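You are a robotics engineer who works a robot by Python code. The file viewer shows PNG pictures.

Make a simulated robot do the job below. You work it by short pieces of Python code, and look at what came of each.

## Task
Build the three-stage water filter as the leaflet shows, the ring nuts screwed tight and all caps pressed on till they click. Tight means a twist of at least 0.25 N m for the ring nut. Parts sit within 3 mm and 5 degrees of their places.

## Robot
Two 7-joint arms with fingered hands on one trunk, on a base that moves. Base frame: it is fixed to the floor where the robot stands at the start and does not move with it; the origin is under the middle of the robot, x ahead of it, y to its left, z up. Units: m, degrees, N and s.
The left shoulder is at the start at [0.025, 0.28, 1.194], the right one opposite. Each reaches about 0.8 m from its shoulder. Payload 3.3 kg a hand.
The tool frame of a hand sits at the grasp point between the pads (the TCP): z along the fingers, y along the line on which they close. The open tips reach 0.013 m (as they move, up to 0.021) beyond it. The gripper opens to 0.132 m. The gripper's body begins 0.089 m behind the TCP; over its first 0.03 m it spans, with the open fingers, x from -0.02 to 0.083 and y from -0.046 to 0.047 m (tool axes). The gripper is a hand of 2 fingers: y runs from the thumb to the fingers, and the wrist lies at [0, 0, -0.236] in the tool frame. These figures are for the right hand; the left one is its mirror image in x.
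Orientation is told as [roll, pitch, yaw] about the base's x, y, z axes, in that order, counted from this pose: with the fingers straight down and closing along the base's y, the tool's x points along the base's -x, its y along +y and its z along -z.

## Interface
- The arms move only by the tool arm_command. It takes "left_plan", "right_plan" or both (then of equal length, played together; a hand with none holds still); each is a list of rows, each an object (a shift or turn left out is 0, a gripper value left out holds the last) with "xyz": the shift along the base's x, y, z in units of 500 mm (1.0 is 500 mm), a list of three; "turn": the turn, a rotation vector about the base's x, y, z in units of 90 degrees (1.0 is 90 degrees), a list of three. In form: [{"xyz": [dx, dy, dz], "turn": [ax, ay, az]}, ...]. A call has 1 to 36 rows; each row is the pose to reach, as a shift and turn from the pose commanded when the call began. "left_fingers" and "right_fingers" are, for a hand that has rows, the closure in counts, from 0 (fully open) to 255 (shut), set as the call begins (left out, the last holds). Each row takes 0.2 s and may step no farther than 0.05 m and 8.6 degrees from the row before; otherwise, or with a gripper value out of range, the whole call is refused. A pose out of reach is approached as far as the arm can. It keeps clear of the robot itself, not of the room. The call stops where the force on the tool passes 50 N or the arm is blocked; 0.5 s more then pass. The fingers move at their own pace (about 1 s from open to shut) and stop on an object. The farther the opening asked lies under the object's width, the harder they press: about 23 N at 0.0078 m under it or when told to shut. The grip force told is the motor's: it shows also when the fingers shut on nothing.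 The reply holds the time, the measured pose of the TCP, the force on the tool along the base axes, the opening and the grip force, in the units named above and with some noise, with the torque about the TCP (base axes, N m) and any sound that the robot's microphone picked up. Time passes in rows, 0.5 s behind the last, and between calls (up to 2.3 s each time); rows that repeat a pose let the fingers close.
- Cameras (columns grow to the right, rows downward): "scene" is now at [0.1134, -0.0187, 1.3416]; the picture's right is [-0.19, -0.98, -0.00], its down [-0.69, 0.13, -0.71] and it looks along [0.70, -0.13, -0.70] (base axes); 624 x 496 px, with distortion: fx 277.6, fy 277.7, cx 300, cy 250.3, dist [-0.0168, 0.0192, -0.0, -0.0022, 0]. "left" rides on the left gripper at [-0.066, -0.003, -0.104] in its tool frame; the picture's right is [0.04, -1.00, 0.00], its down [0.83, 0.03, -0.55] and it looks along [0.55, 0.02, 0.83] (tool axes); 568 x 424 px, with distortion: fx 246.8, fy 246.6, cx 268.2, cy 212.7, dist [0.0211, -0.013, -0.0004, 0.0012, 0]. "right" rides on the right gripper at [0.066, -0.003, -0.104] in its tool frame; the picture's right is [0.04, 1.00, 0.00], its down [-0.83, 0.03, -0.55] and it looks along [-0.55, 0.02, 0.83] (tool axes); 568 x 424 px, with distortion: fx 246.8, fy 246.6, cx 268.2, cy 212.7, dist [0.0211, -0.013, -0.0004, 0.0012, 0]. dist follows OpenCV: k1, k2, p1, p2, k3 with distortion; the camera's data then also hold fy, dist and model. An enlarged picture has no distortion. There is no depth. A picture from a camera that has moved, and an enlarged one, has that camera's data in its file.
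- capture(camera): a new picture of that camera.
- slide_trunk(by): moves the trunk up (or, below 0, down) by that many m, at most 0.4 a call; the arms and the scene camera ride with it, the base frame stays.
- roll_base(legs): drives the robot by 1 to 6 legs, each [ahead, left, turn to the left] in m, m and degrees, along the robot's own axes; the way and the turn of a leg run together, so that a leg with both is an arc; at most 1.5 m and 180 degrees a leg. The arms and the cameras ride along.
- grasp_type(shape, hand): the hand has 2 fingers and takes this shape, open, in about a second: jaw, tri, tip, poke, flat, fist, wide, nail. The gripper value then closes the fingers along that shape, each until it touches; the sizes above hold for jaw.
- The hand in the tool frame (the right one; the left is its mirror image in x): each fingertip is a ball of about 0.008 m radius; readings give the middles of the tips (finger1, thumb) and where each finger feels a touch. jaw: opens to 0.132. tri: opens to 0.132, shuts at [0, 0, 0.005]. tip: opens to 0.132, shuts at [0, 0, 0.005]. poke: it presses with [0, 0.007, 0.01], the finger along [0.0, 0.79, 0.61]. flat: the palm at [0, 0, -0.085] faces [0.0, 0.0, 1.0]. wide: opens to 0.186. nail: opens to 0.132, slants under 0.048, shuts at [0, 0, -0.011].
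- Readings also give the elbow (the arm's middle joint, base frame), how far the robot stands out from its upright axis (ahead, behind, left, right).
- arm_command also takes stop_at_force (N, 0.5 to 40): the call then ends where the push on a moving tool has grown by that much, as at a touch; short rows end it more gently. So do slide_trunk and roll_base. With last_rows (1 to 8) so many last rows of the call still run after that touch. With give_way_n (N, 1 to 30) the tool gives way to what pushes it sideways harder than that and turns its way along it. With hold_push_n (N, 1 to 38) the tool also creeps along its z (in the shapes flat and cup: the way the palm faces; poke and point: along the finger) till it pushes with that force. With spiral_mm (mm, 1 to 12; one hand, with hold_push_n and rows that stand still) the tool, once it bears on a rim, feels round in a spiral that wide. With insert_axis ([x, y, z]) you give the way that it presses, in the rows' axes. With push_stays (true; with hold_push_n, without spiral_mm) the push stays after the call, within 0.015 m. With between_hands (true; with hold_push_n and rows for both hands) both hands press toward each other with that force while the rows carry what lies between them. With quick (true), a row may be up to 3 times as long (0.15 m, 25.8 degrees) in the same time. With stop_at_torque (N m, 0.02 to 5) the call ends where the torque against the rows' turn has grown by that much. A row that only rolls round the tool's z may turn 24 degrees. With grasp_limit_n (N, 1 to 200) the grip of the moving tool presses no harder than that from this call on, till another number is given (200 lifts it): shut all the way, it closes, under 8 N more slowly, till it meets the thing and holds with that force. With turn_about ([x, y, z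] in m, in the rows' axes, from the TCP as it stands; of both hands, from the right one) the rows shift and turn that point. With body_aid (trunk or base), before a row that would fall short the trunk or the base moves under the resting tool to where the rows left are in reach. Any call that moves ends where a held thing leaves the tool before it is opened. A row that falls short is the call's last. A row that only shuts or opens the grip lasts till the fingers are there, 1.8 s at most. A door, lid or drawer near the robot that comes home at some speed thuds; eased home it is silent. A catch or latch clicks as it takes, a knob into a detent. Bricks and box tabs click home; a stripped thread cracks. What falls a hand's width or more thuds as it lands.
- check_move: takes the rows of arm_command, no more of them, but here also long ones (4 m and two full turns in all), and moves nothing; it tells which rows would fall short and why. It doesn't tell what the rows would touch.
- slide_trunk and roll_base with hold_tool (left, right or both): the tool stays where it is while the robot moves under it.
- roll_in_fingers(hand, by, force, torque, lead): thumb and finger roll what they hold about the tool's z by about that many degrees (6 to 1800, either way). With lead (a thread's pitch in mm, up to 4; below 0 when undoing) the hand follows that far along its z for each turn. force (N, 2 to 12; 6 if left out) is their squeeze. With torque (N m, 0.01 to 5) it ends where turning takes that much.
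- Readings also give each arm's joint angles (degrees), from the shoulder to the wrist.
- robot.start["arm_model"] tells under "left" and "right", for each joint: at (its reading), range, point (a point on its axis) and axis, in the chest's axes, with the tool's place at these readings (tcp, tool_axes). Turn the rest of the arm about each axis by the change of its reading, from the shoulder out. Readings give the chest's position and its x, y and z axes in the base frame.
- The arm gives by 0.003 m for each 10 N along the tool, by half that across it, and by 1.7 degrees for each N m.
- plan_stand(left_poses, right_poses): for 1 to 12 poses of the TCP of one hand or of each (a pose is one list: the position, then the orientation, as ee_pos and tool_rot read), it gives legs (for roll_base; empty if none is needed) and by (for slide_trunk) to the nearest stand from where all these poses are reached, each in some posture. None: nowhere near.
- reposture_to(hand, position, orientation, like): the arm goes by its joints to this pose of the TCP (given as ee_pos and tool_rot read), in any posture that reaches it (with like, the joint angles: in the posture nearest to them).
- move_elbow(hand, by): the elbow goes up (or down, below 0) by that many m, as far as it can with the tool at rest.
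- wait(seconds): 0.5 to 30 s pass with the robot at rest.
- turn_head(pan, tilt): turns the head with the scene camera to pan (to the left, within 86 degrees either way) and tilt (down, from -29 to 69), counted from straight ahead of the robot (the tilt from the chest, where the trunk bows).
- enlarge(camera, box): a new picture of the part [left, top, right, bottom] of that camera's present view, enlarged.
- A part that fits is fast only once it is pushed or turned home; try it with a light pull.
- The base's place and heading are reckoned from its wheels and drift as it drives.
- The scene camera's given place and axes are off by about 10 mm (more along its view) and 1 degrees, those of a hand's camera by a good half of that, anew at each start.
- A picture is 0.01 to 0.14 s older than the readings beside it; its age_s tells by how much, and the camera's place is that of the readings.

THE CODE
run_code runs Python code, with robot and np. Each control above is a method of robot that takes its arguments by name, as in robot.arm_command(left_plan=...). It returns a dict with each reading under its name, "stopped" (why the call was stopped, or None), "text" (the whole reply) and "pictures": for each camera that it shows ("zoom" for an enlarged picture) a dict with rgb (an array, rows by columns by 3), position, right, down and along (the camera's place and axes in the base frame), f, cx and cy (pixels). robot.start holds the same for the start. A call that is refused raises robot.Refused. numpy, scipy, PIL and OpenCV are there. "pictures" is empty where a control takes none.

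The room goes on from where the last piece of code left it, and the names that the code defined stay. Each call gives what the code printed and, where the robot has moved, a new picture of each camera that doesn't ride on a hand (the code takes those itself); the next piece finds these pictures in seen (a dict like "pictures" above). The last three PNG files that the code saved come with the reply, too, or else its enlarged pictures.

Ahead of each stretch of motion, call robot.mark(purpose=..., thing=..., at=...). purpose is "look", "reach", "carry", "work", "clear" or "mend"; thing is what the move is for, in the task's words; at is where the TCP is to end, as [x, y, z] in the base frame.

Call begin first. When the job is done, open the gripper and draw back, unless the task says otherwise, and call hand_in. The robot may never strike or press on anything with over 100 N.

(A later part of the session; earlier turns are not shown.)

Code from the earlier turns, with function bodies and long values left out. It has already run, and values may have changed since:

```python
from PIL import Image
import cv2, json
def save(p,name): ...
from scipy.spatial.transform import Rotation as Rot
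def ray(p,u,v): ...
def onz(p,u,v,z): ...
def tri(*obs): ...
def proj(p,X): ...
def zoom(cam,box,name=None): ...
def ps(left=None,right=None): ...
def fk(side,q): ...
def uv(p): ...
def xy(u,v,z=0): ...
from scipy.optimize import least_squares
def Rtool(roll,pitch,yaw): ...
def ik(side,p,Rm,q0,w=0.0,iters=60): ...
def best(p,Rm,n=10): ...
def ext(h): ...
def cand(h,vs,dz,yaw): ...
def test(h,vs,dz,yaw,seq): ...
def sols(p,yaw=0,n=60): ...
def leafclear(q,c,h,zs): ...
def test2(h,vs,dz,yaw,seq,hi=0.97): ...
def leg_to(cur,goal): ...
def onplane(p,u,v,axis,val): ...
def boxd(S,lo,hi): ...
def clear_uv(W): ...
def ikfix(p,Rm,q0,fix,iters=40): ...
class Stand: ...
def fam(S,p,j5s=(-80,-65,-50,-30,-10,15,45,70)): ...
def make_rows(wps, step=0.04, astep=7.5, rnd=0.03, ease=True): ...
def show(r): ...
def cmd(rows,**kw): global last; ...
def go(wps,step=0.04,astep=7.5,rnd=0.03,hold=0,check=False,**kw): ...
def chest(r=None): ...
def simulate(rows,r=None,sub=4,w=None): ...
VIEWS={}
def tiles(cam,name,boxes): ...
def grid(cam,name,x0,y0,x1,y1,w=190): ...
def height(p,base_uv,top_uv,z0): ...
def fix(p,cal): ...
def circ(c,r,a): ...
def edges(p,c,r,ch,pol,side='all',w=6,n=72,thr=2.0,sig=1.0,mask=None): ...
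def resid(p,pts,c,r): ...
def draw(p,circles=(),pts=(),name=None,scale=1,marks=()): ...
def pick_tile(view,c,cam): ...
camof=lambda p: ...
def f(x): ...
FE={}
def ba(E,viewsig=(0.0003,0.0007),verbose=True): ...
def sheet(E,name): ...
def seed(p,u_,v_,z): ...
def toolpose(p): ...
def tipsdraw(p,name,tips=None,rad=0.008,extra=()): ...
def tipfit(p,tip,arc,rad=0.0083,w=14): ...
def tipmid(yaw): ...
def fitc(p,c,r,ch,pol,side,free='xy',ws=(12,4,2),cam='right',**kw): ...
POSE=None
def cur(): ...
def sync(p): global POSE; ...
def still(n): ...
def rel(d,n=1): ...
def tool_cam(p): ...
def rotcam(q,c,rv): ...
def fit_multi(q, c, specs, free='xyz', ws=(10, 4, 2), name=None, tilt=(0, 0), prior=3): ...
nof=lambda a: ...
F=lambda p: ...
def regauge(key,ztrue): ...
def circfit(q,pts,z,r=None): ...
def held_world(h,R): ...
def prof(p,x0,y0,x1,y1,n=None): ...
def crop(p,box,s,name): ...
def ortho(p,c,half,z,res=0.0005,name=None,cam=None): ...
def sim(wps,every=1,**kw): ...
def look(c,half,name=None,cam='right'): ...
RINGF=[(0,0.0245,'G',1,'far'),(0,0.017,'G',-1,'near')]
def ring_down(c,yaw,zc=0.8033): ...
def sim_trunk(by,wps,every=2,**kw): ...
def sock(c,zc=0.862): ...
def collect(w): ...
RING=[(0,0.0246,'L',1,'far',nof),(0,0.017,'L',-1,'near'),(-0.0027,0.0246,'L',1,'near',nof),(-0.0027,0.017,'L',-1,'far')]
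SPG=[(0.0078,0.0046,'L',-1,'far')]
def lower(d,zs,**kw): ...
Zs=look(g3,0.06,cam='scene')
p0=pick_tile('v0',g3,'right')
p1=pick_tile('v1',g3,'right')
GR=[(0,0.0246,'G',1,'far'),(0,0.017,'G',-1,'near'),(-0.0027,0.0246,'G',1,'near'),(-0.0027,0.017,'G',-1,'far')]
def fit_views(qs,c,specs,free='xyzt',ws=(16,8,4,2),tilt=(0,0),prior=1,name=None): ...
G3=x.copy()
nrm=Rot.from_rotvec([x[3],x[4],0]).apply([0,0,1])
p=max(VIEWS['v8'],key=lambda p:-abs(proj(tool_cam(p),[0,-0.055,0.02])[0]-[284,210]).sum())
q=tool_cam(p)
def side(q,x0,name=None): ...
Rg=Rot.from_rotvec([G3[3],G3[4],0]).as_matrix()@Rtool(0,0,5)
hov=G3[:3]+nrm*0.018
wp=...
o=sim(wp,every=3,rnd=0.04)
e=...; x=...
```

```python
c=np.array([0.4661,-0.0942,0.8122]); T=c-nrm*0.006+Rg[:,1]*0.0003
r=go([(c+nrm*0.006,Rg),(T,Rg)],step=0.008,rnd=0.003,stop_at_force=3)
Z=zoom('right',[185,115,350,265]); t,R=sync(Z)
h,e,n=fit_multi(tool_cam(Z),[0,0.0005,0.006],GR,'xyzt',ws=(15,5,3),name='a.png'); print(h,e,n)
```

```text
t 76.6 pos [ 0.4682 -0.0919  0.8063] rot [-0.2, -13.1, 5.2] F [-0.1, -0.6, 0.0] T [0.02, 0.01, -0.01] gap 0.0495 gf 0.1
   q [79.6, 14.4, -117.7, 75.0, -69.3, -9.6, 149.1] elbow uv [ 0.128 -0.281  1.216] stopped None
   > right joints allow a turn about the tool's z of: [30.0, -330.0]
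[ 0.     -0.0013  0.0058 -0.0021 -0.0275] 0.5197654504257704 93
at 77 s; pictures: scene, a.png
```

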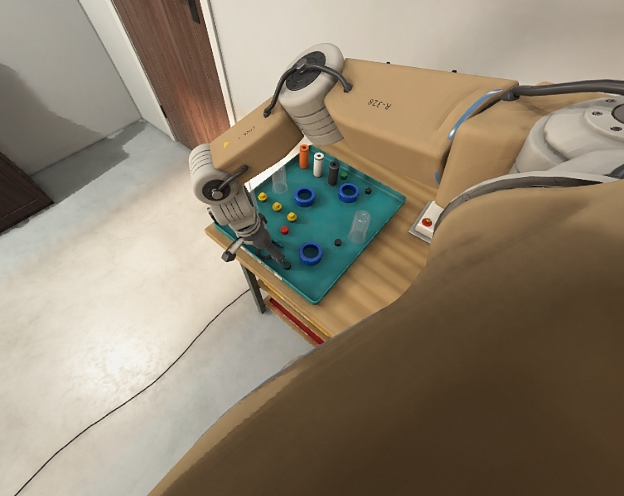

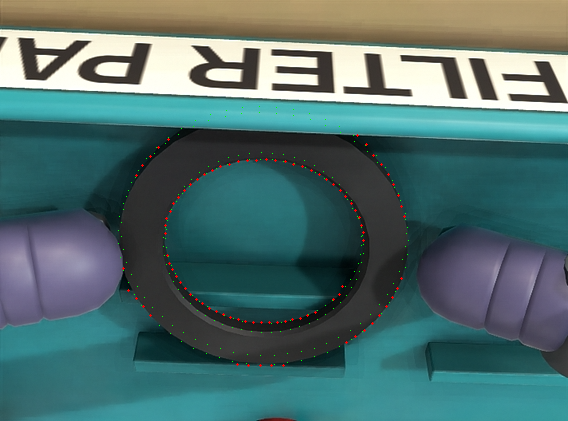

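```python
r=cmd(still(2),right_fingers=255,grasp_limit_n=5)
if r['right_finger_gap']>0.036:
    robot.mark(purpose='carry',thing='third sealing ring',at=[0.870,-0.4675,0.853])
    r=cmd(rel([-0.002,0,0.026],3)); print(r['right_fingertips'])
Z=zoom('right',[185,115,350,265]); t,R=sync(Z)
h,e,n=fit_multi(tool_cam(Z),[0,0.0,0.005],GR,'xyzt',ws=(15,5,3),name='a.png'); print(h,e,n)
```

```text
t 77.8 pos [ 0.4682 -0.0919  0.8074] rot [-0.1, -13.1, 5.1] F [-1.0, 0.1, 1.9] T [0.0, 0.02, -0.01] gap 0.0412 gf 5.9
   q [79.6, 14.3, -117.7, 74.8, -69.3, -9.6, 149.0] elbow uv [ 0.123 -0.282  1.215] stopped None
   > right_mean force: [-0.33, 0.44, 0.91]
   > right_touch: [[0.0005, 0.0234, -0.0065], [-0.0001, -0.0254, -0.0056]]
   > right joints allow a turn about the tool's z of: [30.0, -330.0]
t 79.1 pos [ 0.4662 -0.0924  0.8315] rot [-0.2, -13.1, 5.1] F [-0.3, 0.0, -0.2] T [0.0, -0.01, 0.0] gap 0.025 gf 0.0
   q [83.2, 15.2, -117.5, 79.3, -71.4, -8.1, 152.0] elbow uv [ 0.13  -0.275  1.232] stopped stopped in row 3 (right hand): the held thing left the tool; the commanded pose is now the measured one
   > right joints allow a turn about the tool's z of: [20.0, -330.0]
   > stopped in row 3 (right hand): the held thing left the tool; the commanded pose is now the measured one
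[[-0.001, 0.0182, -0.0111], [-0.0001, -0.0218, -0.0111]]
[-0.0058  0.0012  0.017  -0.1041  0.3358] 0.3109586427879772 7
at 79 s; pictures: scene, a.png
```

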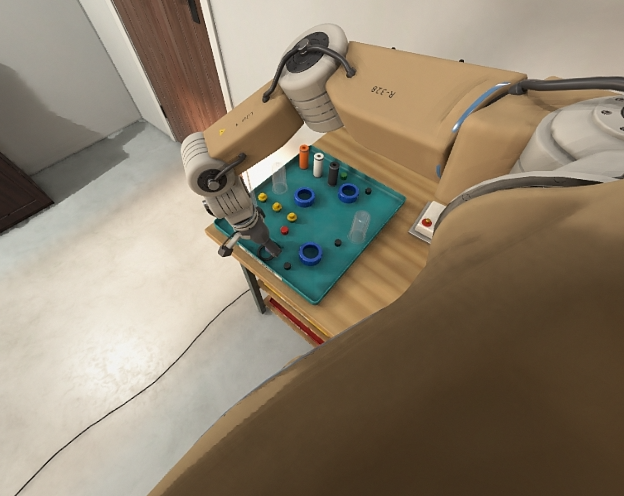

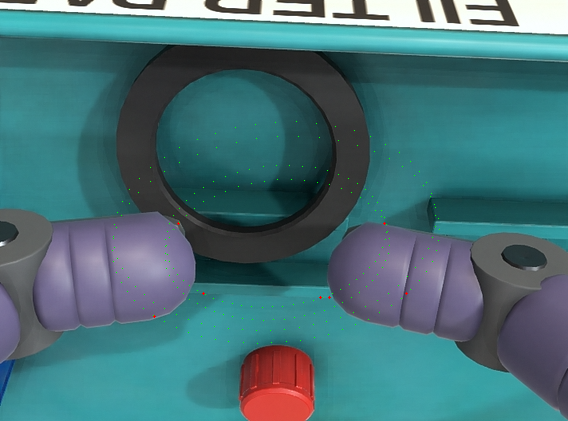

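```python
GRf=[(0,0.017,'G',-1,'near'),(-0.0027,0.017,'G',-1,'far')]
x,e,n=fit_multi(F(Z),[0.466,-0.098,0.8122],GRf,'xy',ws=(30,10,3),tilt=(0.016,-0.24),name='a.png'); print(x,e,n)
c=x[:3].copy()
robot.mark(purpose='mend',thing='third sealing ring',at=(c+nrm*0.008).tolist())
r=go([(c+nrm*0.055,Rg)],step=0.03)
last=robot.grasp_type(shape='jaw',hand='right'); show(last)
r=go([(c+nrm*0.036,Rg)],step=0.005,right_fingers=140,hold=1); print(r['right_fingertips'])
Z=look(c,0.06); t,R=cur()
x,e,n=fit_multi(F(Z),c,GR,'xyt',ws=(10,5,2),tilt=(0.016,-0.24),name='b.png'); print(x,e,n,R.T@(x[:3]-t))
save(robot.capture(camera='right')['pictures']['right'],'c.png')
```

```text
[ 0.464  -0.0972  0.8122  0.016  -0.24  ] 0.4812685793933985 62
t 81.4 pos [ 0.4521 -0.0993  0.8669] rot [-0.2, -13.1, 5.1] F [0.0, 0.5, -0.2] T [0.01, 0.03, -0.01] gap 0.0001 gf 5.1
   q [86.9, 15.4, -114.0, 86.1, -76.9, -7.0, 157.4] elbow uv [ 0.13  -0.275  1.252] stopped None
   > right joints allow a turn about the tool's z of: [10.0, -340.0]
t 82.3 pos [ 0.4522 -0.0993  0.867 ] rot [-0.2, -13.1, 5.1] F [-0.2, 0.5, -0.3] T [0.0, -0.01, -0.04] gap 0.1242 gf 0.1
   q [86.9, 15.4, -114.0, 86.1, -76.9, -7.0, 157.5] elbow uv [ 0.13  -0.275  1.252] stopped None
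t 84.3 pos [ 0.4572 -0.098   0.8458] rot [-0.1, -12.8, 5.1] F [-0.1, 0.4, 1.1] T [0.01, -0.01, 0.0] gap 0.0559 gf 0.1
   q [84.4, 15.4, -115.1, 82.9, -74.3, -8.4, 154.9] elbow uv [ 0.131 -0.279  1.242] stopped None
   > right joints allow a turn about the tool's z of: [20.0, -340.0]
[[-0.0001, 0.033, 0.0049], [-0.0002, -0.0377, 0.0042]]
[ 0.4631 -0.0981  0.8122  0.019  -0.2142] 0.3823721508119321 112 [ 0.0008 -0.001   0.0345]
at 84 s; pictures: scene, a.png, b.png, c.png
```

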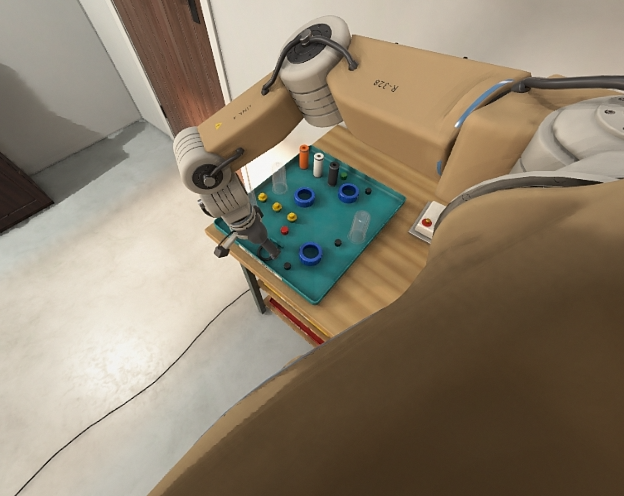

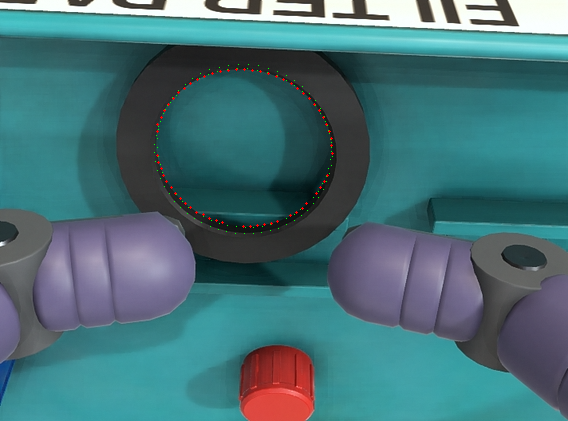

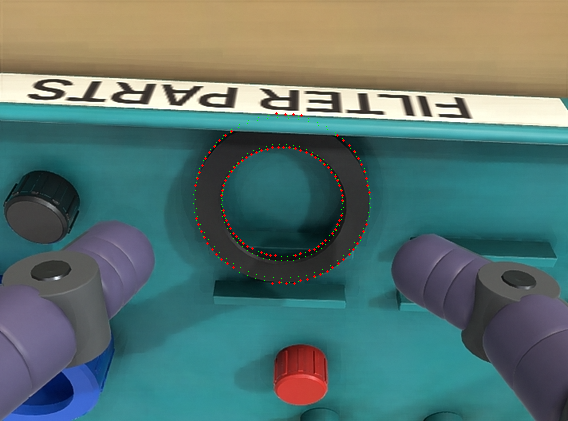

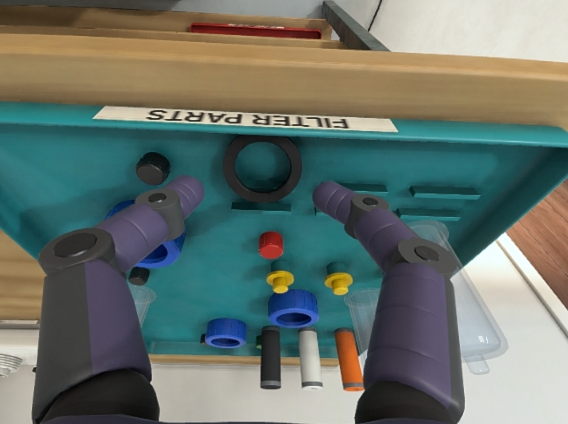

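```python
c=x[:3].copy(); T=c+nrm*0.0042+Rg[:,1]*0.002
r=go([(T+nrm*0.012,Rg),(T,Rg)],step=0.01,rnd=0.003,stop_at_force=2.5)
r=cmd(still(2),right_fingers=255,grasp_limit_n=6); print(r['right_fingertips'])
if r['right_finger_gap']>0.04:
    robot.mark(purpose='carry',thing='third sealing ring',at=[0.870,-0.4675,0.86])
    r=cmd(rel([0.0,0,0.026],3)); print(r['right_fingertips'])
Z=zoom('right',[185,105,350,255]); t,R=sync(Z)
h,e,n=fit_multi(tool_cam(Z),[0,-0.001,-0.005],GR,'xyzt',ws=(15,5,3),name='a.png'); print(h,e,n)
```

```text
t 86.3 pos [ 0.4619 -0.0966  0.8199] rot [-0.1, -12.8, 5.0] F [-0.3, -0.8, 0.9] T [0.0, 0.05, -0.01] gap 0.0595 gf 0.0
   q [80.9, 14.9, -116.5, 78.3, -71.0, -9.9, 151.6] elbow uv [ 0.127 -0.279  1.223] stopped stopped in row 5 (right hand): the force on the tool changed by as much as was asked; the commanded pose now lies on the row's line, as far along as the tool got
   > right joints allow a turn about the tool's z of: [30.0, -330.0]
   > stopped in row 5 (right hand): the force on the tool changed by as much as was asked; the commanded pose now lies on the row's line, as far along as the tool got
t 87.7 pos [ 0.4619 -0.0966  0.8203] rot [-0.1, -12.8, 5.0] F [-0.2, 0.5, 1.1] T [-0.05, 0.02, 0.03] gap 0.043 gf 6.3
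   q [80.9, 14.9, -116.5, 78.2, -71.1, -9.8, 151.5] elbow uv [ 0.127 -0.279  1.223] stopped None
   > right_mean force: [-0.07, -0.01, 0.26]
   > right_touch: [[0.0002, 0.0231, 0.0076], [0.0004, -0.0226, 0.007]]
   > right joints allow a turn about the tool's z of: [30.0, -330.0]
[[-0.0002, 0.0297, 0.0044], [-0.0002, -0.0293, 0.0038]]
t 88.8 pos [ 0.4621 -0.0962  0.846 ] rot [-0.1, -12.8, 5.0] F [0.8, 0.4, -0.6] T [0.01, 0.0, -0.02] gap 0.043 gf 4.8
   q [83.9, 16.4, -114.5, 82.7, -74.6, -9.0, 153.8] elbow uv [ 0.134 -0.278  1.238] stopped None
   > right_touch: [[0.0, 0.0241, 0.0069], [0.0005, -0.0229, 0.0086]]
   > right joints allow a turn about the tool's z of: [20.0, -340.0]
[[-0.0002, 0.0297, 0.0044], [-0.0002, -0.0293, 0.0038]]
[ 0.0004  0.0002 -0.009   0.01   -0.0055] 0.5355094950901067 122
at 89 s; pictures: scene, a.png
```

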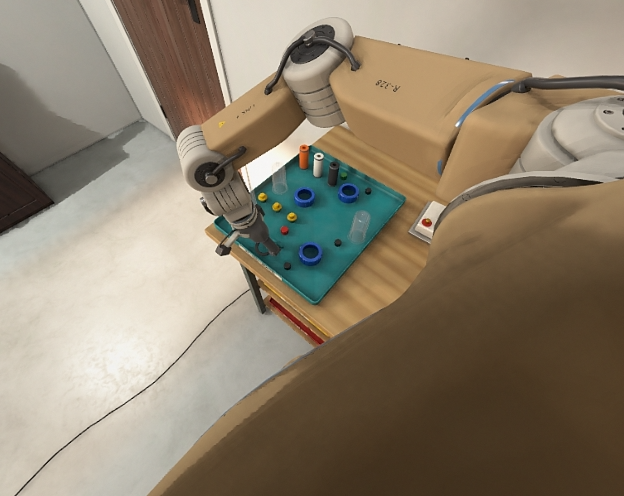

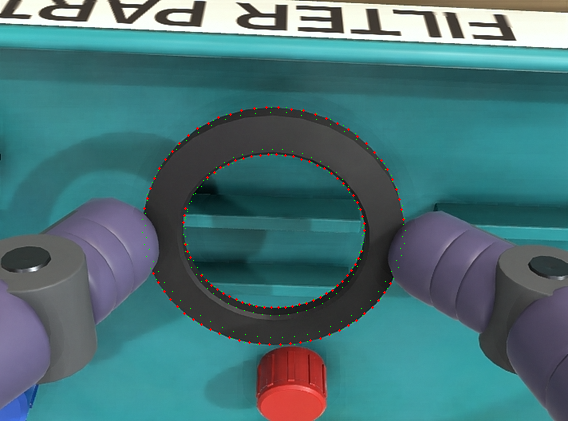

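```python
wp=[([0.48,-0.097,0.89],Rot.from_rotvec([0,-0.16,0]).as_matrix()@Rtool(0,0,5)),([0.69,-0.13,0.92],5),([0.80,-0.23,0.905],5),([0.86,-0.37,0.903],5),([0.870,-0.4675,0.90],5),([0.870,-0.4675,0.885],5)]
o=sim(wp,every=3,rnd=0.04,step=0.035)
if np.min([a[2] for a in o])>0.03 and max(a[1] for a in o)<0.002:
    r=go(wp,check=True,rnd=0.04,step=0.035,hold=1)
    Z=look(FE['s2']['c']+[0,0,0.006],0.037); t,R=cur()
    x,e,n=fit_multi(F(Z),FE['s2']['c'],SPG,'xy',ws=(14,4,2),name='a.png'); print('spigot',x,e,n)
    h,e,n=fit_multi(tool_cam(Z),h[:3],RING,'xyzt',ws=(15,5,3),name='b.png'); print(h,e,n,t+held_world(h,R),t)
```

```text
0 [  86.   20. -113.   87.  -76.   -7.  153.] 0.0 [0.145 0.261 0.189] [ 0.151 -0.281  1.252]
3 [  93.   42. -112.   98.  -74.   -5.  141.] 0.0 [0.085 0.261 0.18 ] [ 0.247 -0.339  1.281]
6 [  97.   61. -115.   95.  -71.    0.  119.] 0.0 [0.076 0.261 0.17 ] [ 0.305 -0.412  1.289]
9 [  99.   77. -117.   94.  -71.    1.  102.] 0.0 [0.081 0.261 0.158] [ 0.335 -0.49   1.284]
12 [ 101.   94. -117.   93.  -73.   -2.   85.] 0.0 [0.089 0.252 0.149] [ 0.341 -0.573  1.271]
15 [ 100.  111. -112.   93.  -77.   -4.   68.] 0.0 [0.099 0.216 0.14 ] [ 0.322 -0.657  1.259]
18 [  96.  126. -110.   93.  -75.   -4.   52.] 0.0 [0.102 0.189 0.138] [ 0.284 -0.727  1.259]
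19 [  97.  127. -113.   92.  -72.   -4.   51.] 0.0 [0.106 0.193 0.135] [ 0.284 -0.727  1.255]
20 min clear [0.076 0.189 0.135] every row is in reach
t 90.1 pos [ 0.5169 -0.1022  0.8948] rot [-0.6, -7.5, 5.3] F [-0.2, 0.1, -0.2] T [-0.02, 0.01, -0.03] gap 0.0221 gf 0.0
   q [92.9, 32.3, -115.1, 96.1, -72.7, -4.0, 148.8] elbow uv [ 0.209 -0.31   1.281] stopped stopped in row 5 (right hand): the held thing left the tool; the commanded pose is now the measured one
   > right joints allow a turn about the tool's z of: [20.0, -330.0]
   > stopped in row 5 (right hand): the held thing left the tool; the commanded pose is now the measured one
numpy/_core/fromnumeric.py:3860: RuntimeWarning: Mean of empty slice.
  return _methods._mean(a, axis=axis, dtype=dtype,
numpy/_core/_methods.py:144: RuntimeWarning: invalid value encountered in scalar divide
  ret = ret.dtype.type(ret / rcount)
spigot [ 0.8701 -0.4675  0.8608  0.      0.    ] nan 0
[ 0.0004  0.0002 -0.009   0.      0.    ] nan 0 [ 0.5174 -0.1013  0.8846] [ 0.5159 -0.1016  0.8934]
at 91 s; pictures: scene, a.png, b.png
```

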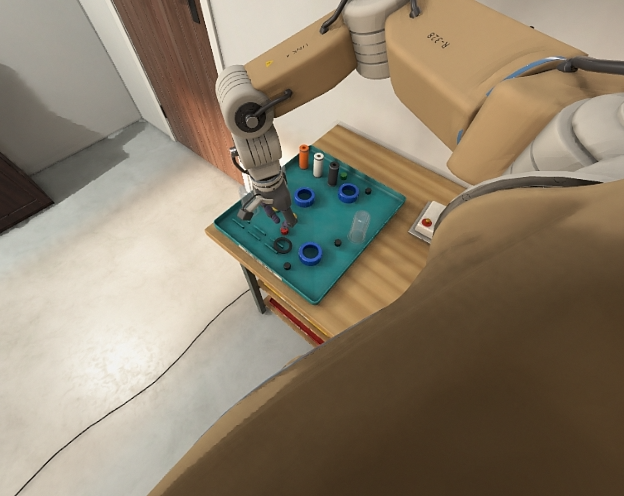

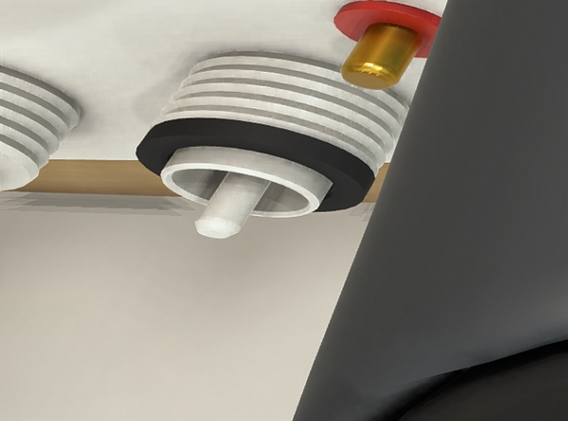

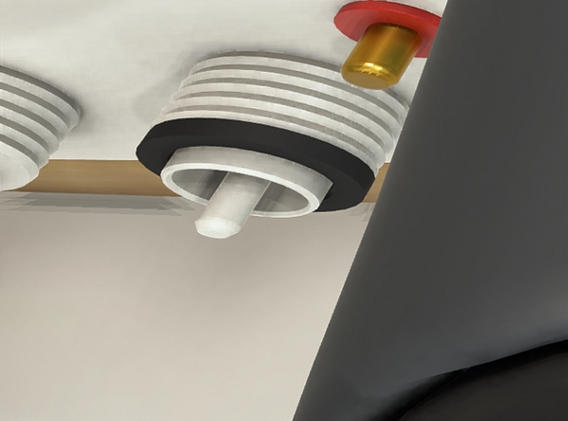

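```python
c0=onz(F(seen['scene']),283,246,0.81); print(c0)
Zs=look(c0,0.08,'a.png',cam='scene')
A=robot.capture(camera='right')['pictures']['right']; save(A,'b.png')
Z=look(c0,0.045,'c.png')
```

```text
[ 0.5072 -0.1148  0.81  ]
at 91 s; pictures: a.png, b.png, c.png
```

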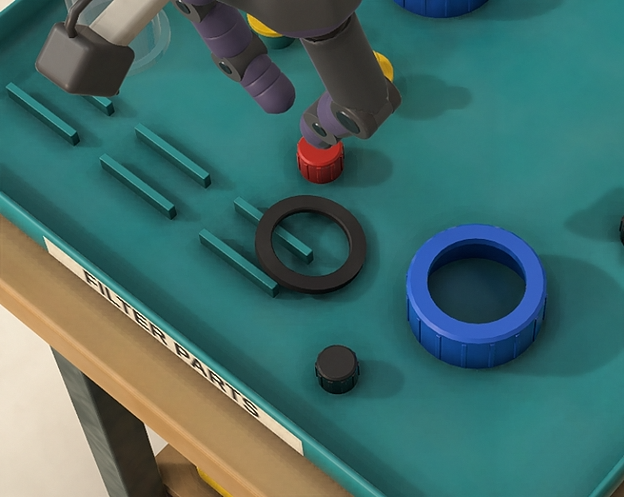

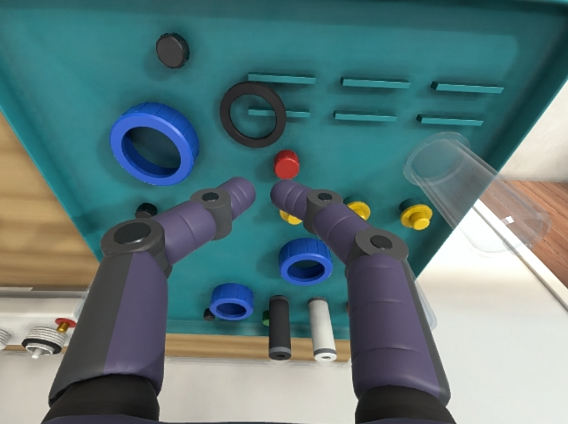

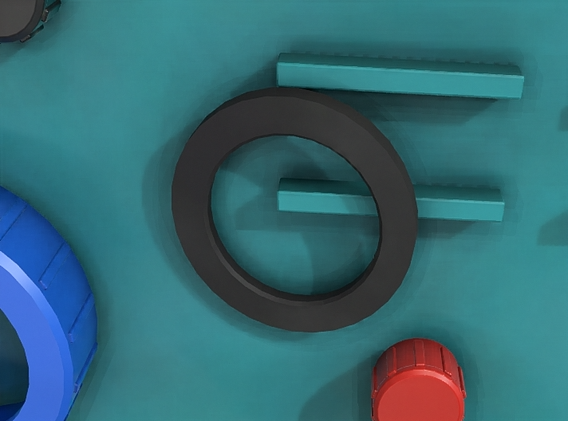

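```python
x,e=fit_views([F(Z),F(Zs)],[0.507,-0.115,0.812],GR,tilt=(0.15,0.0),ws=(24,12,6,3,2),name='a.png'); print(x,e,np.degrees(x[3:]))
nrm=Rot.from_rotvec([x[3],x[4],0]).apply([0,0,1]); print('normal',nrm)
for nm,a,b in (('ribA end',(278,73),(277,285)),('ribA end2',(523,86),(203,232)),('ribB end',(279,202),(310,250)),('ribB end2',(503,212),(238,201)),('ribB foot',(279,181),(307,263))):
    X,e=tri((F(Z),*a),(F(Zs),*b)); print(nm,X,e)
im=ortho(Zs,[0.55,-0.125],0.1,0.812,res=0.00033,name='b.png')
```

```text
[ 0.5093 -0.1128  0.8112  0.1305  0.1336] 0.48031641280429876 [7.4765 7.6527]
normal [ 0.1328 -0.1297  0.9826]
ribA end [ 0.4837 -0.1179  0.81  ] [0.0004, 0.0004]
ribA end2 [ 0.4804 -0.0732  0.8062] [0.0002, 0.0002]
ribB end [ 0.5054 -0.1158  0.8116] [0.0001, 0.0001]
ribB end2 [ 0.5032 -0.0709  0.8047] [0.0003, 0.0003]
ribB foot [ 0.5032 -0.1163  0.8049] [0.0004, 0.0004]
at 91 s; pictures: a.png, b.png
```

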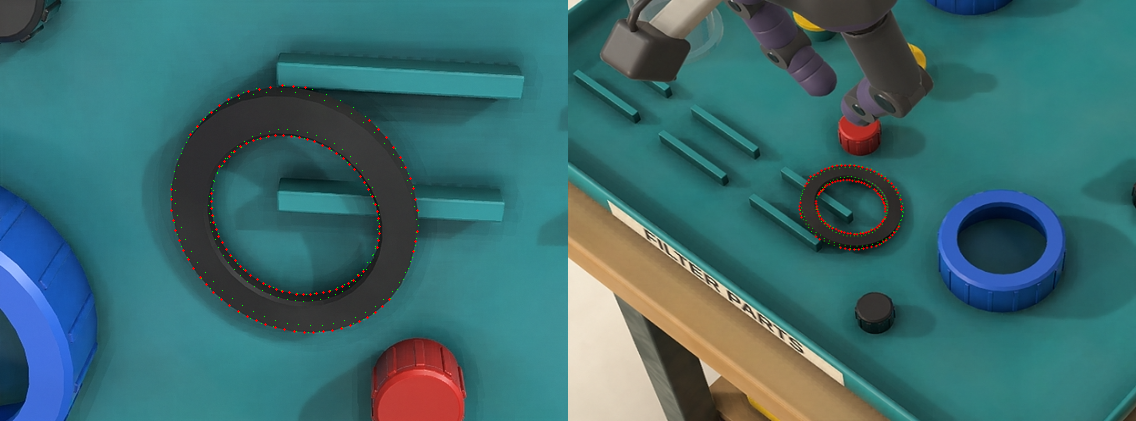

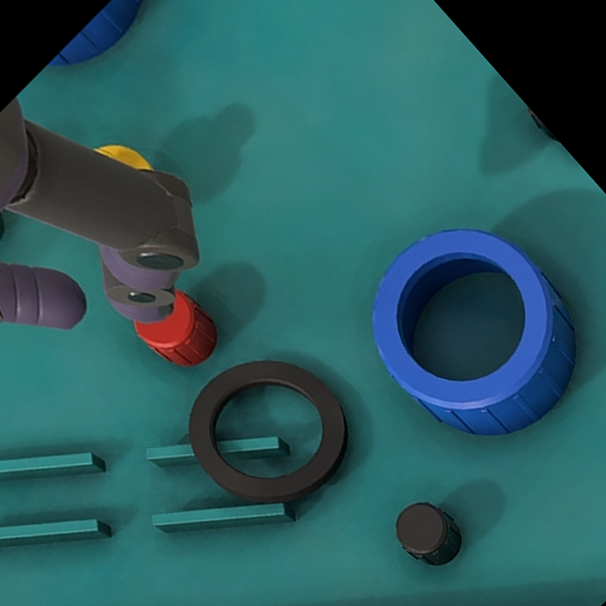

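```python
c=x[:3].copy(); yaw=73; d=-Rtool(0,0,yaw)[:,1]; print(d)
robot.mark(purpose='mend',thing='third sealing ring',at=[0.571,-0.132,0.803])
last=robot.grasp_type(shape='nail',hand='right')
a=c+d*(0.039+0.0065)
r=go([([a[0],a[1],0.865],yaw-15),([a[0],a[1],0.828],yaw)],right_fingers=135,check=True,hold=1); print(r['right_fingertips'])
Z=look(c,0.05); t,R=cur()
tips=np.array(r['right_fingertips']); f1=t+R@tips[0]; print(f1)
draw(F(Z),[(np.r_[f1[:2],0.811],0.007),(np.r_[f1[:2],0.8045],0.002)],name='a.png')
save(robot.capture(camera='right')['pictures']['right'],'b.png')
```

```text
[ 0.9563 -0.2924 -0.    ]
t 94.4 pos [ 0.5538 -0.1265  0.8279] rot [0.2, -0.4, 72.8] F [0.0, 0.8, 0.4] T [0.01, 0.01, 0.0] gap 0.0627 gf 0.0
   q [86.2, 42.7, -122.6, 94.9, -54.4, -6.5, 68.9] elbow uv [ 0.252 -0.346  1.254] stopped None
   > right joints allow a turn about the tool's z of: [110.0, -250.0]
[[-0.0001, 0.0391, -0.0011], [-0.0002, -0.0404, -0.0025]]
[ 0.5165 -0.115   0.8273]
at 94 s; pictures: scene, a.png, b.png
```

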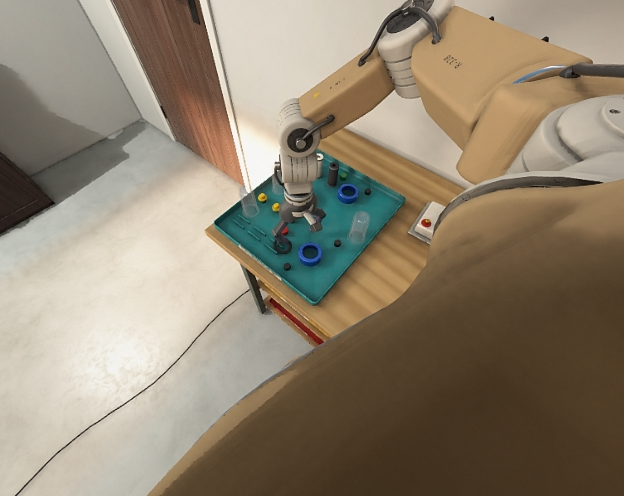

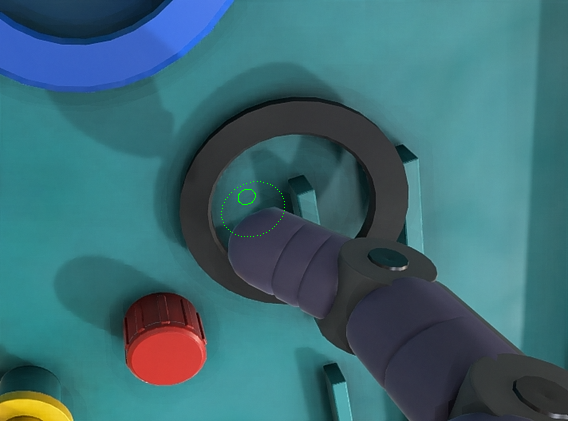

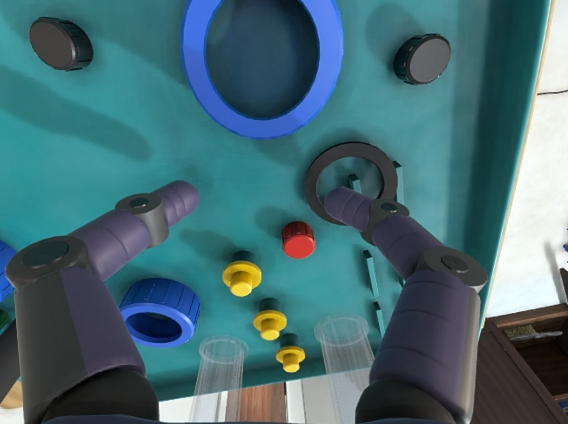

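```python
t,R=cur(); b=t+d*0.07
r=go([([t[0],t[1],0.8135],yaw)],step=0.008)
rows=rel(d*0.07,10)
r=cmd(rows,hold_push_n=1.5)
c2=c+d*0.066; c2[2]=0.8073
Z=look(c2,0.05)
x,e,n=fit_multi(F(Z),c2,[(0,0.0246,'G',1,'far'),(-0.003,0.0246,'G',1,'near')],'xy',ws=(25,8,2),name='a.png'); print(x,e,n)
Zs=look(c2,0.09,'b.png',cam='scene')
```

```text
t 95.5 pos [ 0.5545 -0.1274  0.8155] rot [0.0, 0.3, 72.8] F [-0.3, 0.6, 0.9] T [0.01, 0.04, -0.02] gap 0.0627 gf 0.1
   q [84.3, 41.5, -122.7, 92.2, -53.3, -5.8, 67.7] elbow uv [ 0.246 -0.341  1.245] stopped None
   > right joints allow a turn about the tool's z of: [110.0, -250.0]
t 98.0 pos [ 0.6192 -0.1463  0.8128] rot [0.1, 0.4, 72.7] F [-1.1, 0.5, 3.4] T [0.04, 0.11, -0.01] gap 0.063 gf 0.1
   q [84.7, 52.4, -124.6, 92.8, -50.9, -5.1, 57.3] elbow uv [ 0.283 -0.383  1.25 ] stopped None
   > right_touch: [[0.0002, 0.0373, 0.007], -]
   > right joints allow a turn about the tool's z of: [120.0, -230.0]
[ 0.5675 -0.1293  0.8073  0.      0.    ] 0.42965613361566557 44
at 98 s; pictures: scene, a.png, b.png
```

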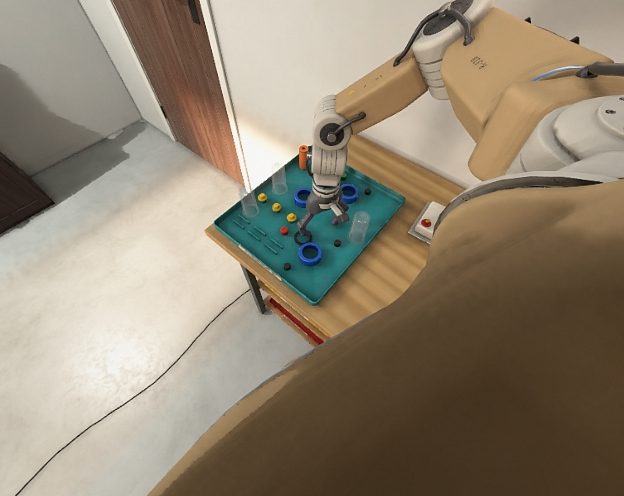

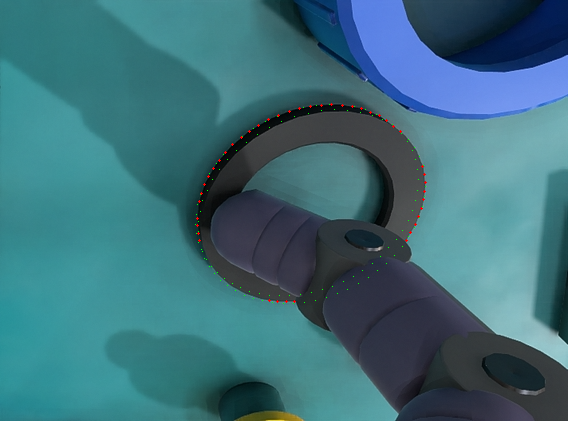

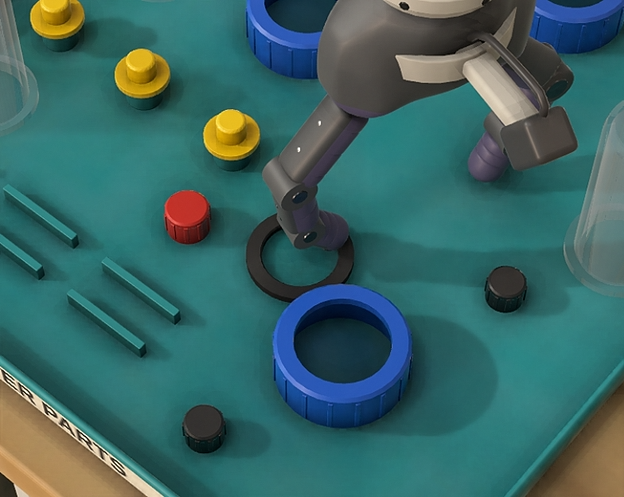

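```python
c=x[:3].copy(); t,R=cur()
robot.mark(purpose='reach',thing='third sealing ring',at=[c[0],c[1],0.803])
r=go([([t[0]-0.003,t[1]+0.001,0.826],yaw),([c[0],c[1],0.824],yaw),([c[0],c[1],0.814],yaw)],step=0.015,rnd=0.005,right_fingers=160,hold=1); print(r['right_fingertips'])
Z=look(c,0.035); t,R=cur()
x,e,n=fit_multi(F(Z),c,RINGF,'xy',ws=(20,5,2),name='a.png'); print(x,e,n,R.T@(x[:3]-t))
```

```text
t 99.9 pos [ 0.5691 -0.1302  0.8143] rot [-0.1, 0.0, 73.3] F [0.6, 0.7, -0.2] T [0.0, 0.01, 0.0] gap 0.0502 gf 0.1
   q [81.9, 44.9, -118.5, 92.4, -55.7, -7.6, 63.9] elbow uv [ 0.259 -0.355  1.242] stopped None
   > right joints allow a turn about the tool's z of: [110.0, -240.0]
[[-0.0006, 0.0314, -0.0098], [-0.0003, -0.0331, -0.0099]]
[ 0.5688 -0.1321  0.8073  0.      0.    ] 0.21918402178198387 60 [ 0.0008 -0.0006  0.0062]
at 100 s; pictures: scene, a.png
```

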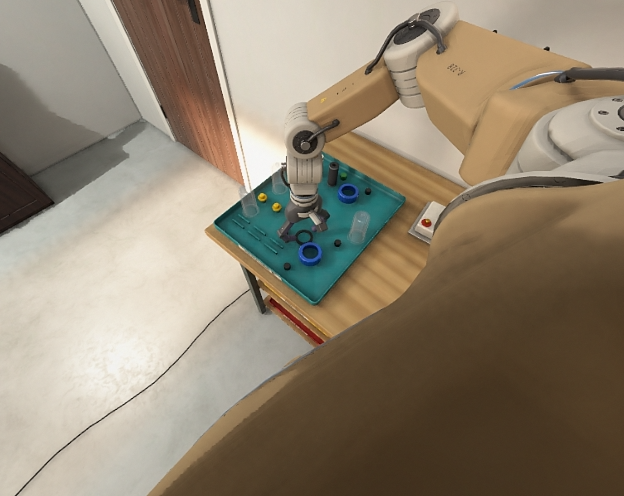

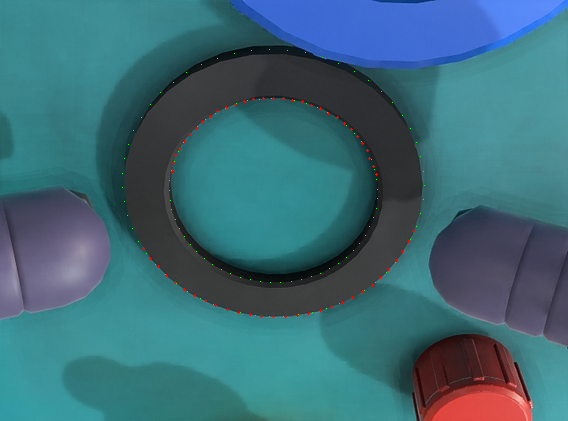

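```python
dd=R@np.array([0.0006,0,0])
rows=[{'xyz':((dd*[1,1,0]+[0,0,-z])/0.5).tolist()} for z in (0.006,0.0105,0.011,0.011,0.011)]
r=cmd(rows,hold_push_n=4)
r=cmd(still(6),hold_push_n=3.5,right_fingers=255,grasp_limit_n=4.5)
if r['right_finger_gap']>0.036:
    robot.mark(purpose='carry',thing='third sealing ring',at=[0.870,-0.4675,0.853])
    r=cmd(rel([0,0,0.024],3)); print(r['right_fingertips'])
Z=zoom('right',[205,125,330,245]); t,R=sync(Z)
h,e,n=fit_multi(tool_cam(Z),[-0.001,0.0005,0.004],[(0,0.0246,'G',1,'far',nof),(0,0.017,'G',-1,'near'),(-0.0027,0.0246,'G',1,'near',nof),(-0.0027,0.017,'G',-1,'far')],'xyzt',ws=(15,5,3),name='a.png'); print(h,e,n)
```

```text
t 101.1 pos [ 0.5676 -0.1316  0.8013] rot [-0.1, 0.0, 73.4] F [-0.3, -1.8, 5.9] T [-0.02, 0.01, -0.01] gap 0.0493 gf 0.1
   q [79.9, 44.0, -118.6, 90.2, -54.1, -7.9, 62.8] elbow uv [ 0.255 -0.352  1.229] stopped None
   > right_mean force: [0.62, -1.05, 6.01]
   > right_touch: [[-0.0001, 0.0277, -0.0016], [0.0, -0.0279, -0.0021]]
   > right joints allow a turn about the tool's z of: [120.0, -240.0]
t 102.5 pos [ 0.5685 -0.132   0.8018] rot [-0.2, 0.0, 73.3] F [1.4, -0.4, 4.6] T [0.02, -0.04, 0.01] gap 0.042 gf 4.3
   q [79.9, 44.1, -118.6, 90.4, -54.1, -8.1, 62.9] elbow uv [ 0.256 -0.354  1.23 ] stopped None
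   > right_mean force: [0.99, 0.09, 3.39]
   > right_touch: [[0.0016, 0.0252, -0.0052], [-0.0012, -0.0233, -0.0066]]
   > right joints allow a turn about the tool's z of: [120.0, -240.0]
t 103.5 pos [ 0.5671 -0.1308  0.8247] rot [-0.1, -0.1, 73.3] F [0.0, 0.1, 0.6] T [0.0, -0.02, -0.01] gap 0.0419 gf 4.4
   q [83.0, 46.0, -117.4, 94.5, -57.6, -7.9, 64.7] elbow uv [ 0.263 -0.355  1.242] stopped None
   > right_touch: [[0.0013, 0.0246, -0.0044], [-0.0008, -0.0231, -0.0041]]
   > right joints allow a turn about the tool's z of: [110.0, -240.0]
[[0.0007, 0.0301, -0.0114], [0.0001, -0.0278, -0.011]]
[ 0.0008  0.0012  0.0039  0.0009 -0.012 ] 0.8372177126555118 112
at 104 s; pictures: scene, a.png
```

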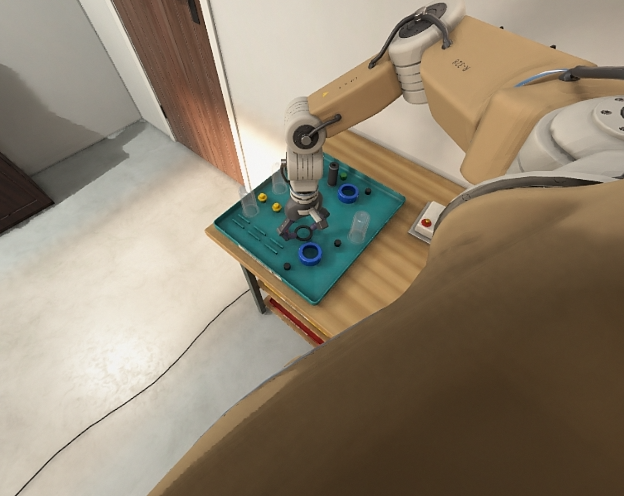

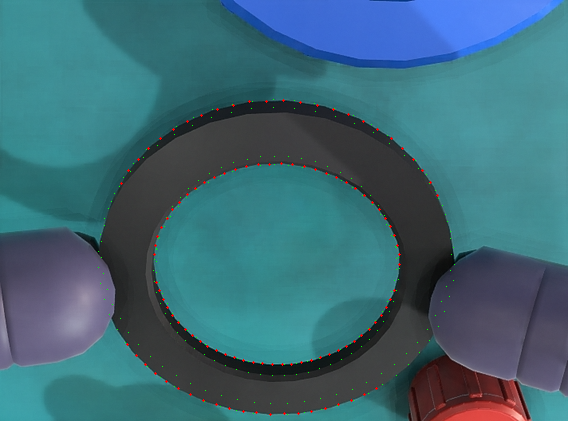

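```python
wp=[([0.585,-0.132,0.865],yaw),([0.72,-0.15,0.89],yaw),([0.80,-0.225,0.895],yaw),([0.86,-0.37,0.893],yaw),([0.8705,-0.4685,0.892],yaw),([0.8705,-0.4685,0.874],yaw)]
o=sim(wp,every=4,rnd=0.04)
if np.min([a[2] for a in o])>0.03 and max(a[1] for a in o)<0.002:
    r=go(wp,check=True,rnd=0.04)
    if r['stopped'] is None:
        Z=look(FE['s2']['c']+[0,0,0.008],0.033); t,R=cur()
        x,e,n=fit_multi(F(Z),FE['s2']['c'],SPG,'xy',ws=(14,4,2),name='a.png'); print('spigot',x,e,n)
        h,e,n=fit_multi(tool_cam(Z),h[:3],RING,'xyzt',ws=(15,5,3),name='b.png'); print(h,e,n,t+held_world(h,R),t)
```

```text
0 [  86.   49. -117.   97.  -60.   -7.   65.] 0.0 [0.106 0.26  0.167] [ 0.272 -0.365  1.255]
4 [  96.   69. -120.   91.  -65.    1.   39.] 0.0 [0.082 0.26  0.162] [ 0.325 -0.453  1.282]
8 [ 102.   95. -121.   93.  -71.   -2.   15.] 0.0 [0.091 0.249 0.148] [ 0.342 -0.582  1.269]
12 [  97.  121. -112.   93.  -74.   -4.  -10.] 0.0 [0.102 0.197 0.139] [ 0.301 -0.703  1.258]
14 [  97.  126. -116.   91.  -69.   -4.  -18.] 0.0 [0.106 0.195 0.135] [ 0.286 -0.726  1.254]
15 min clear [0.082 0.189 0.135] every row is in reach
t 107.1 pos [ 0.8728 -0.4697  0.874 ] rot [-0.3, 0.2, 72.8] F [-0.4, -0.6, 0.5] T [-0.02, 0.0, 0.02] gap 0.0417 gf 5.0
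   q [88.5, 124.0, -115.3, 93.3, -63.0, -0.8, -13.5] elbow uv [ 0.286 -0.72   1.273] stopped None
   > right_touch: [[0.0012, 0.025, -0.0028], [-0.0013, -0.023, -0.0035]]
   > right joints allow a turn about the tool's z of: [190.0, -170.0]
spigot [ 0.8697 -0.4683  0.8608  0.      0.    ] 0.15630352736949274 32
[ 0.0011  0.0013  0.0035 -0.0033 -0.0196] 0.7155360099645813 115 [ 0.8692 -0.4694  0.8773] [ 0.8701 -0.4709  0.8738]
at 107 s; pictures: scene, a.png, b.png
```

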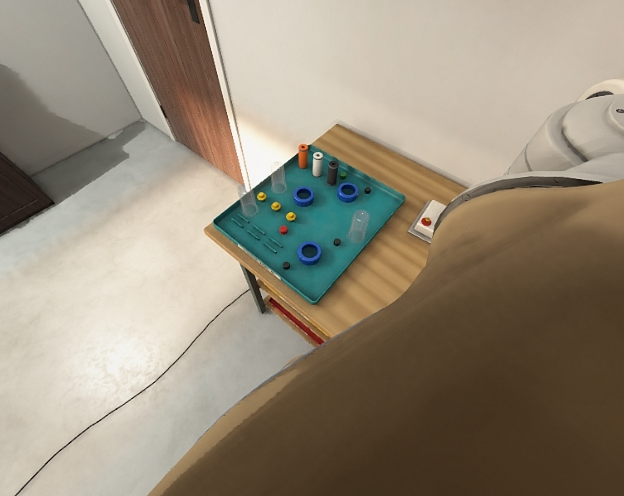

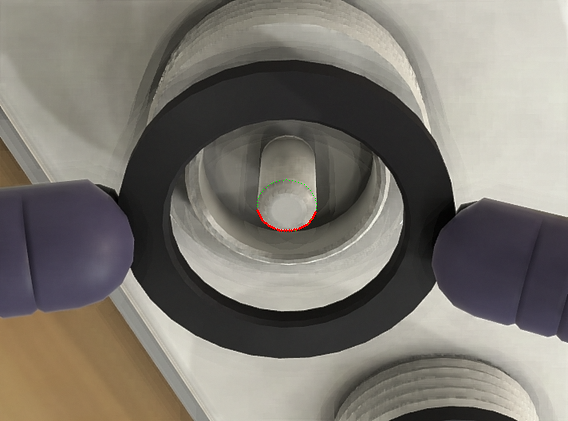

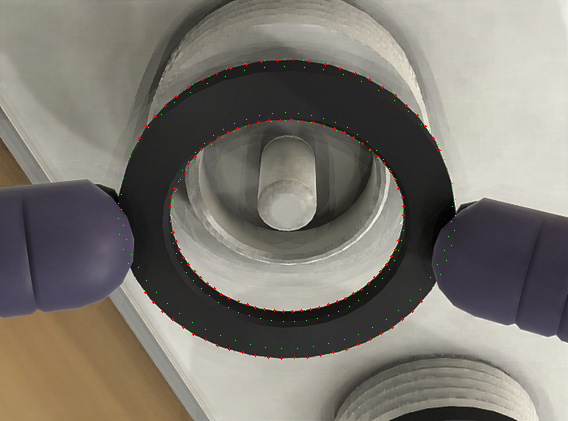

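```python
r=lower([0.0005,0.0011],(0.004,0.008,0.011,0.014,0.017,0.020,0.0225),stop_at_force=3)
Z=zoom('right',[205,125,330,245],'a.png'); t,R=sync(Z); print(t)
```

```text
t 109.3 pos [ 0.8722 -0.4693  0.8537] rot [-0.2, 0.2, 72.8] F [1.0, -1.7, 2.7] T [-0.01, 0.06, 0.03] gap 0.0413 gf 4.4
   q [93.2, 122.4, -121.9, 89.8, -60.3, -1.7, -14.9] elbow uv [ 0.294 -0.718  1.261] stopped stopped in row 7 (right hand): the force on the tool changed by as much as was asked; the commanded pose now lies on the row's line, as far along as the tool got
   > right_touch: [[0.0009, 0.0263, -0.0037], [-0.002, -0.0231, -0.0039]]
   > right joints allow a turn about the tool's z of: [200.0, -170.0]
   > stopped in row 7 (right hand): the force on the tool changed by as much as was asked; the commanded pose now lies on the row's line, as far along as the tool got
[ 0.8711 -0.4682  0.8527]
at 109 s; pictures: scene, a.png
```

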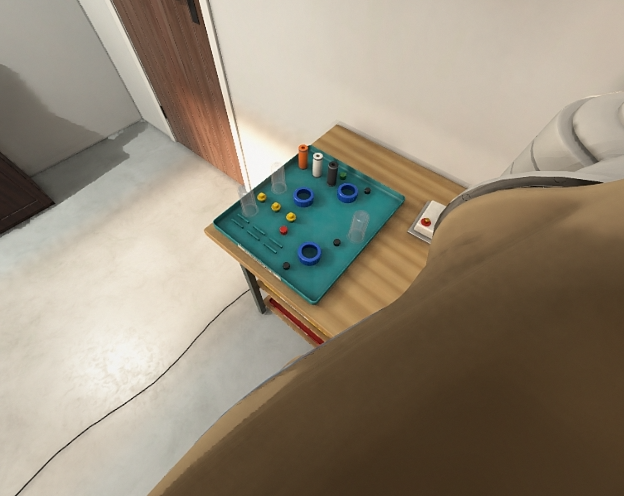

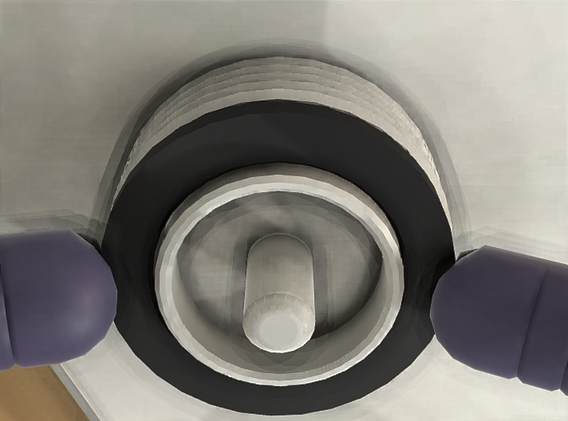

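```python
robot.mark(purpose='clear',thing='sealing ring on the middle socket',at=[0.868,-0.455,0.90])
t,R=cur()
r=cmd(still(1)+make_rows([([t[0],t[1],0.882],yaw),([0.868,-0.455,0.90],yaw)],step=0.03),right_fingers=150)
Z=look(FE['s2']['c'],0.035,'a.png')
save(robot.capture(camera='right')['pictures']['right'],'b.png')
def sim_from(q,dbase,wps,dz=0,every=3,**kw):
    global POSE
    r2=dict(last); r2['right_joint angles']=q; r2['chest position']=np.array(last['chest position'])+[dbase[0],dbase[1],dz]
    c,M=chest(r2); p,Rm,_,_=fk('right',q); keep=POSE; POSE=(last,c+M@p,M@Rm)
    rows=make_rows(wps,**kw); POSE=keep; o=simulate(rows,r2)
    for i,a in enumerate(o):
        if every and (i%every==0 or i==len(o)-1): print(i,a[0].round(0),round(a[1],4),a[2].round(3),a[3].round(3))
    print('min clear',np.min([a[2] for a in o],0).round(3),'max err',round(max(a[1] for a in o),4)); return o
for dy in (0.10,):
    db=(-0.104*dy,dy)
    o=sim_from(last['right_joint angles'],db,[([0.83,-0.2,0.905],85),([0.77,-0.05,0.915],96),([0.753,0.056,0.915],96),([0.753,0.056,0.863],96)])
    o=sim_from(o[-1][0],db,[([0.753,0.056,0.90],96),([0.81,0.0,0.905],96),([0.83,-0.2,0.905],96),([0.81,-0.38,0.93],96),([0.83,-0.52,0.94],96),([0.8826,-0.555,0.94],96),([0.8826,-0.555,0.91],96)])
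```

```text
t 111.8 pos [ 0.8683 -0.4535  0.9009] rot [0.0, -0.1, 72.9] F [0.4, -0.8, -0.1] T [-0.04, -0.01, 0.0] gap 0.0545 gf 0.0
   q [87.1, 123.5, -108.3, 95.6, -68.7, -0.1, -10.6] elbow uv [ 0.294 -0.72   1.284] stopped None
   > right joints allow a turn about the tool's z of: [190.0, -170.0]
0 [  88.  120. -108.   96.  -69.   -1.   -9.] 0.0 [0.084 0.228 0.153] [ 0.305 -0.605  1.279]
3 [  89.  102. -107.   93.  -72.   -1.   -2.] 0.0 [0.088 0.298 0.162] [ 0.339 -0.516  1.274]
6 [  90.   82. -107.   84.  -74.    2.    2.] 0.0 [0.088 0.338 0.183] [ 0.342 -0.414  1.274]
9 [  90.   57. -109.   56.  -74.   10.   -4.] 0.0 [0.091 0.338 0.207] [ 0.298 -0.297  1.271]
12 [  79.   32. -136.   19.  -56.   43.   -1.] 0.0 [0.151 0.338 0.215] [ 0.213 -0.222  1.212]
min clear [0.084 0.228 0.153] max err 0.0
0 [  83.   33. -130.   20.  -64.   38.   -7.] 0.0 [0.137 0.338 0.216] [ 0.218 -0.221  1.23 ]
3 [ 82.  64. -97.  51. -76.   6. -17.] 0.0 [0.102 0.338 0.196] [ 0.315 -0.329  1.256]
6 [ 77.  90. -95.  85. -72.   1. -10.] 0.0 [0.088 0.332 0.173] [ 0.345 -0.456  1.273]
9 [ 76. 112. -98. 104. -67.  -0. -13.] 0.0 [0.066 0.243 0.168] [ 0.325 -0.564  1.299]
12 [  74.  134. -103.  113.  -63.    1.  -27.] 0.0 [0.038 0.161 0.13 ] [ 0.265 -0.653  1.327]
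15 [  72.  147. -109.  102.  -58.    9.  -50.] 0.0 [0.034 0.124 0.13 ] [ 0.213 -0.694  1.344]
18 [  77.  139. -119.   77.  -54.   18.  -64.] 0.0 [0.051 0.157 0.171] [ 0.244 -0.676  1.316]
min clear [0.032 0.124 0.124] max err 0.0
at 112 s; pictures: scene, a.png, b.png
```

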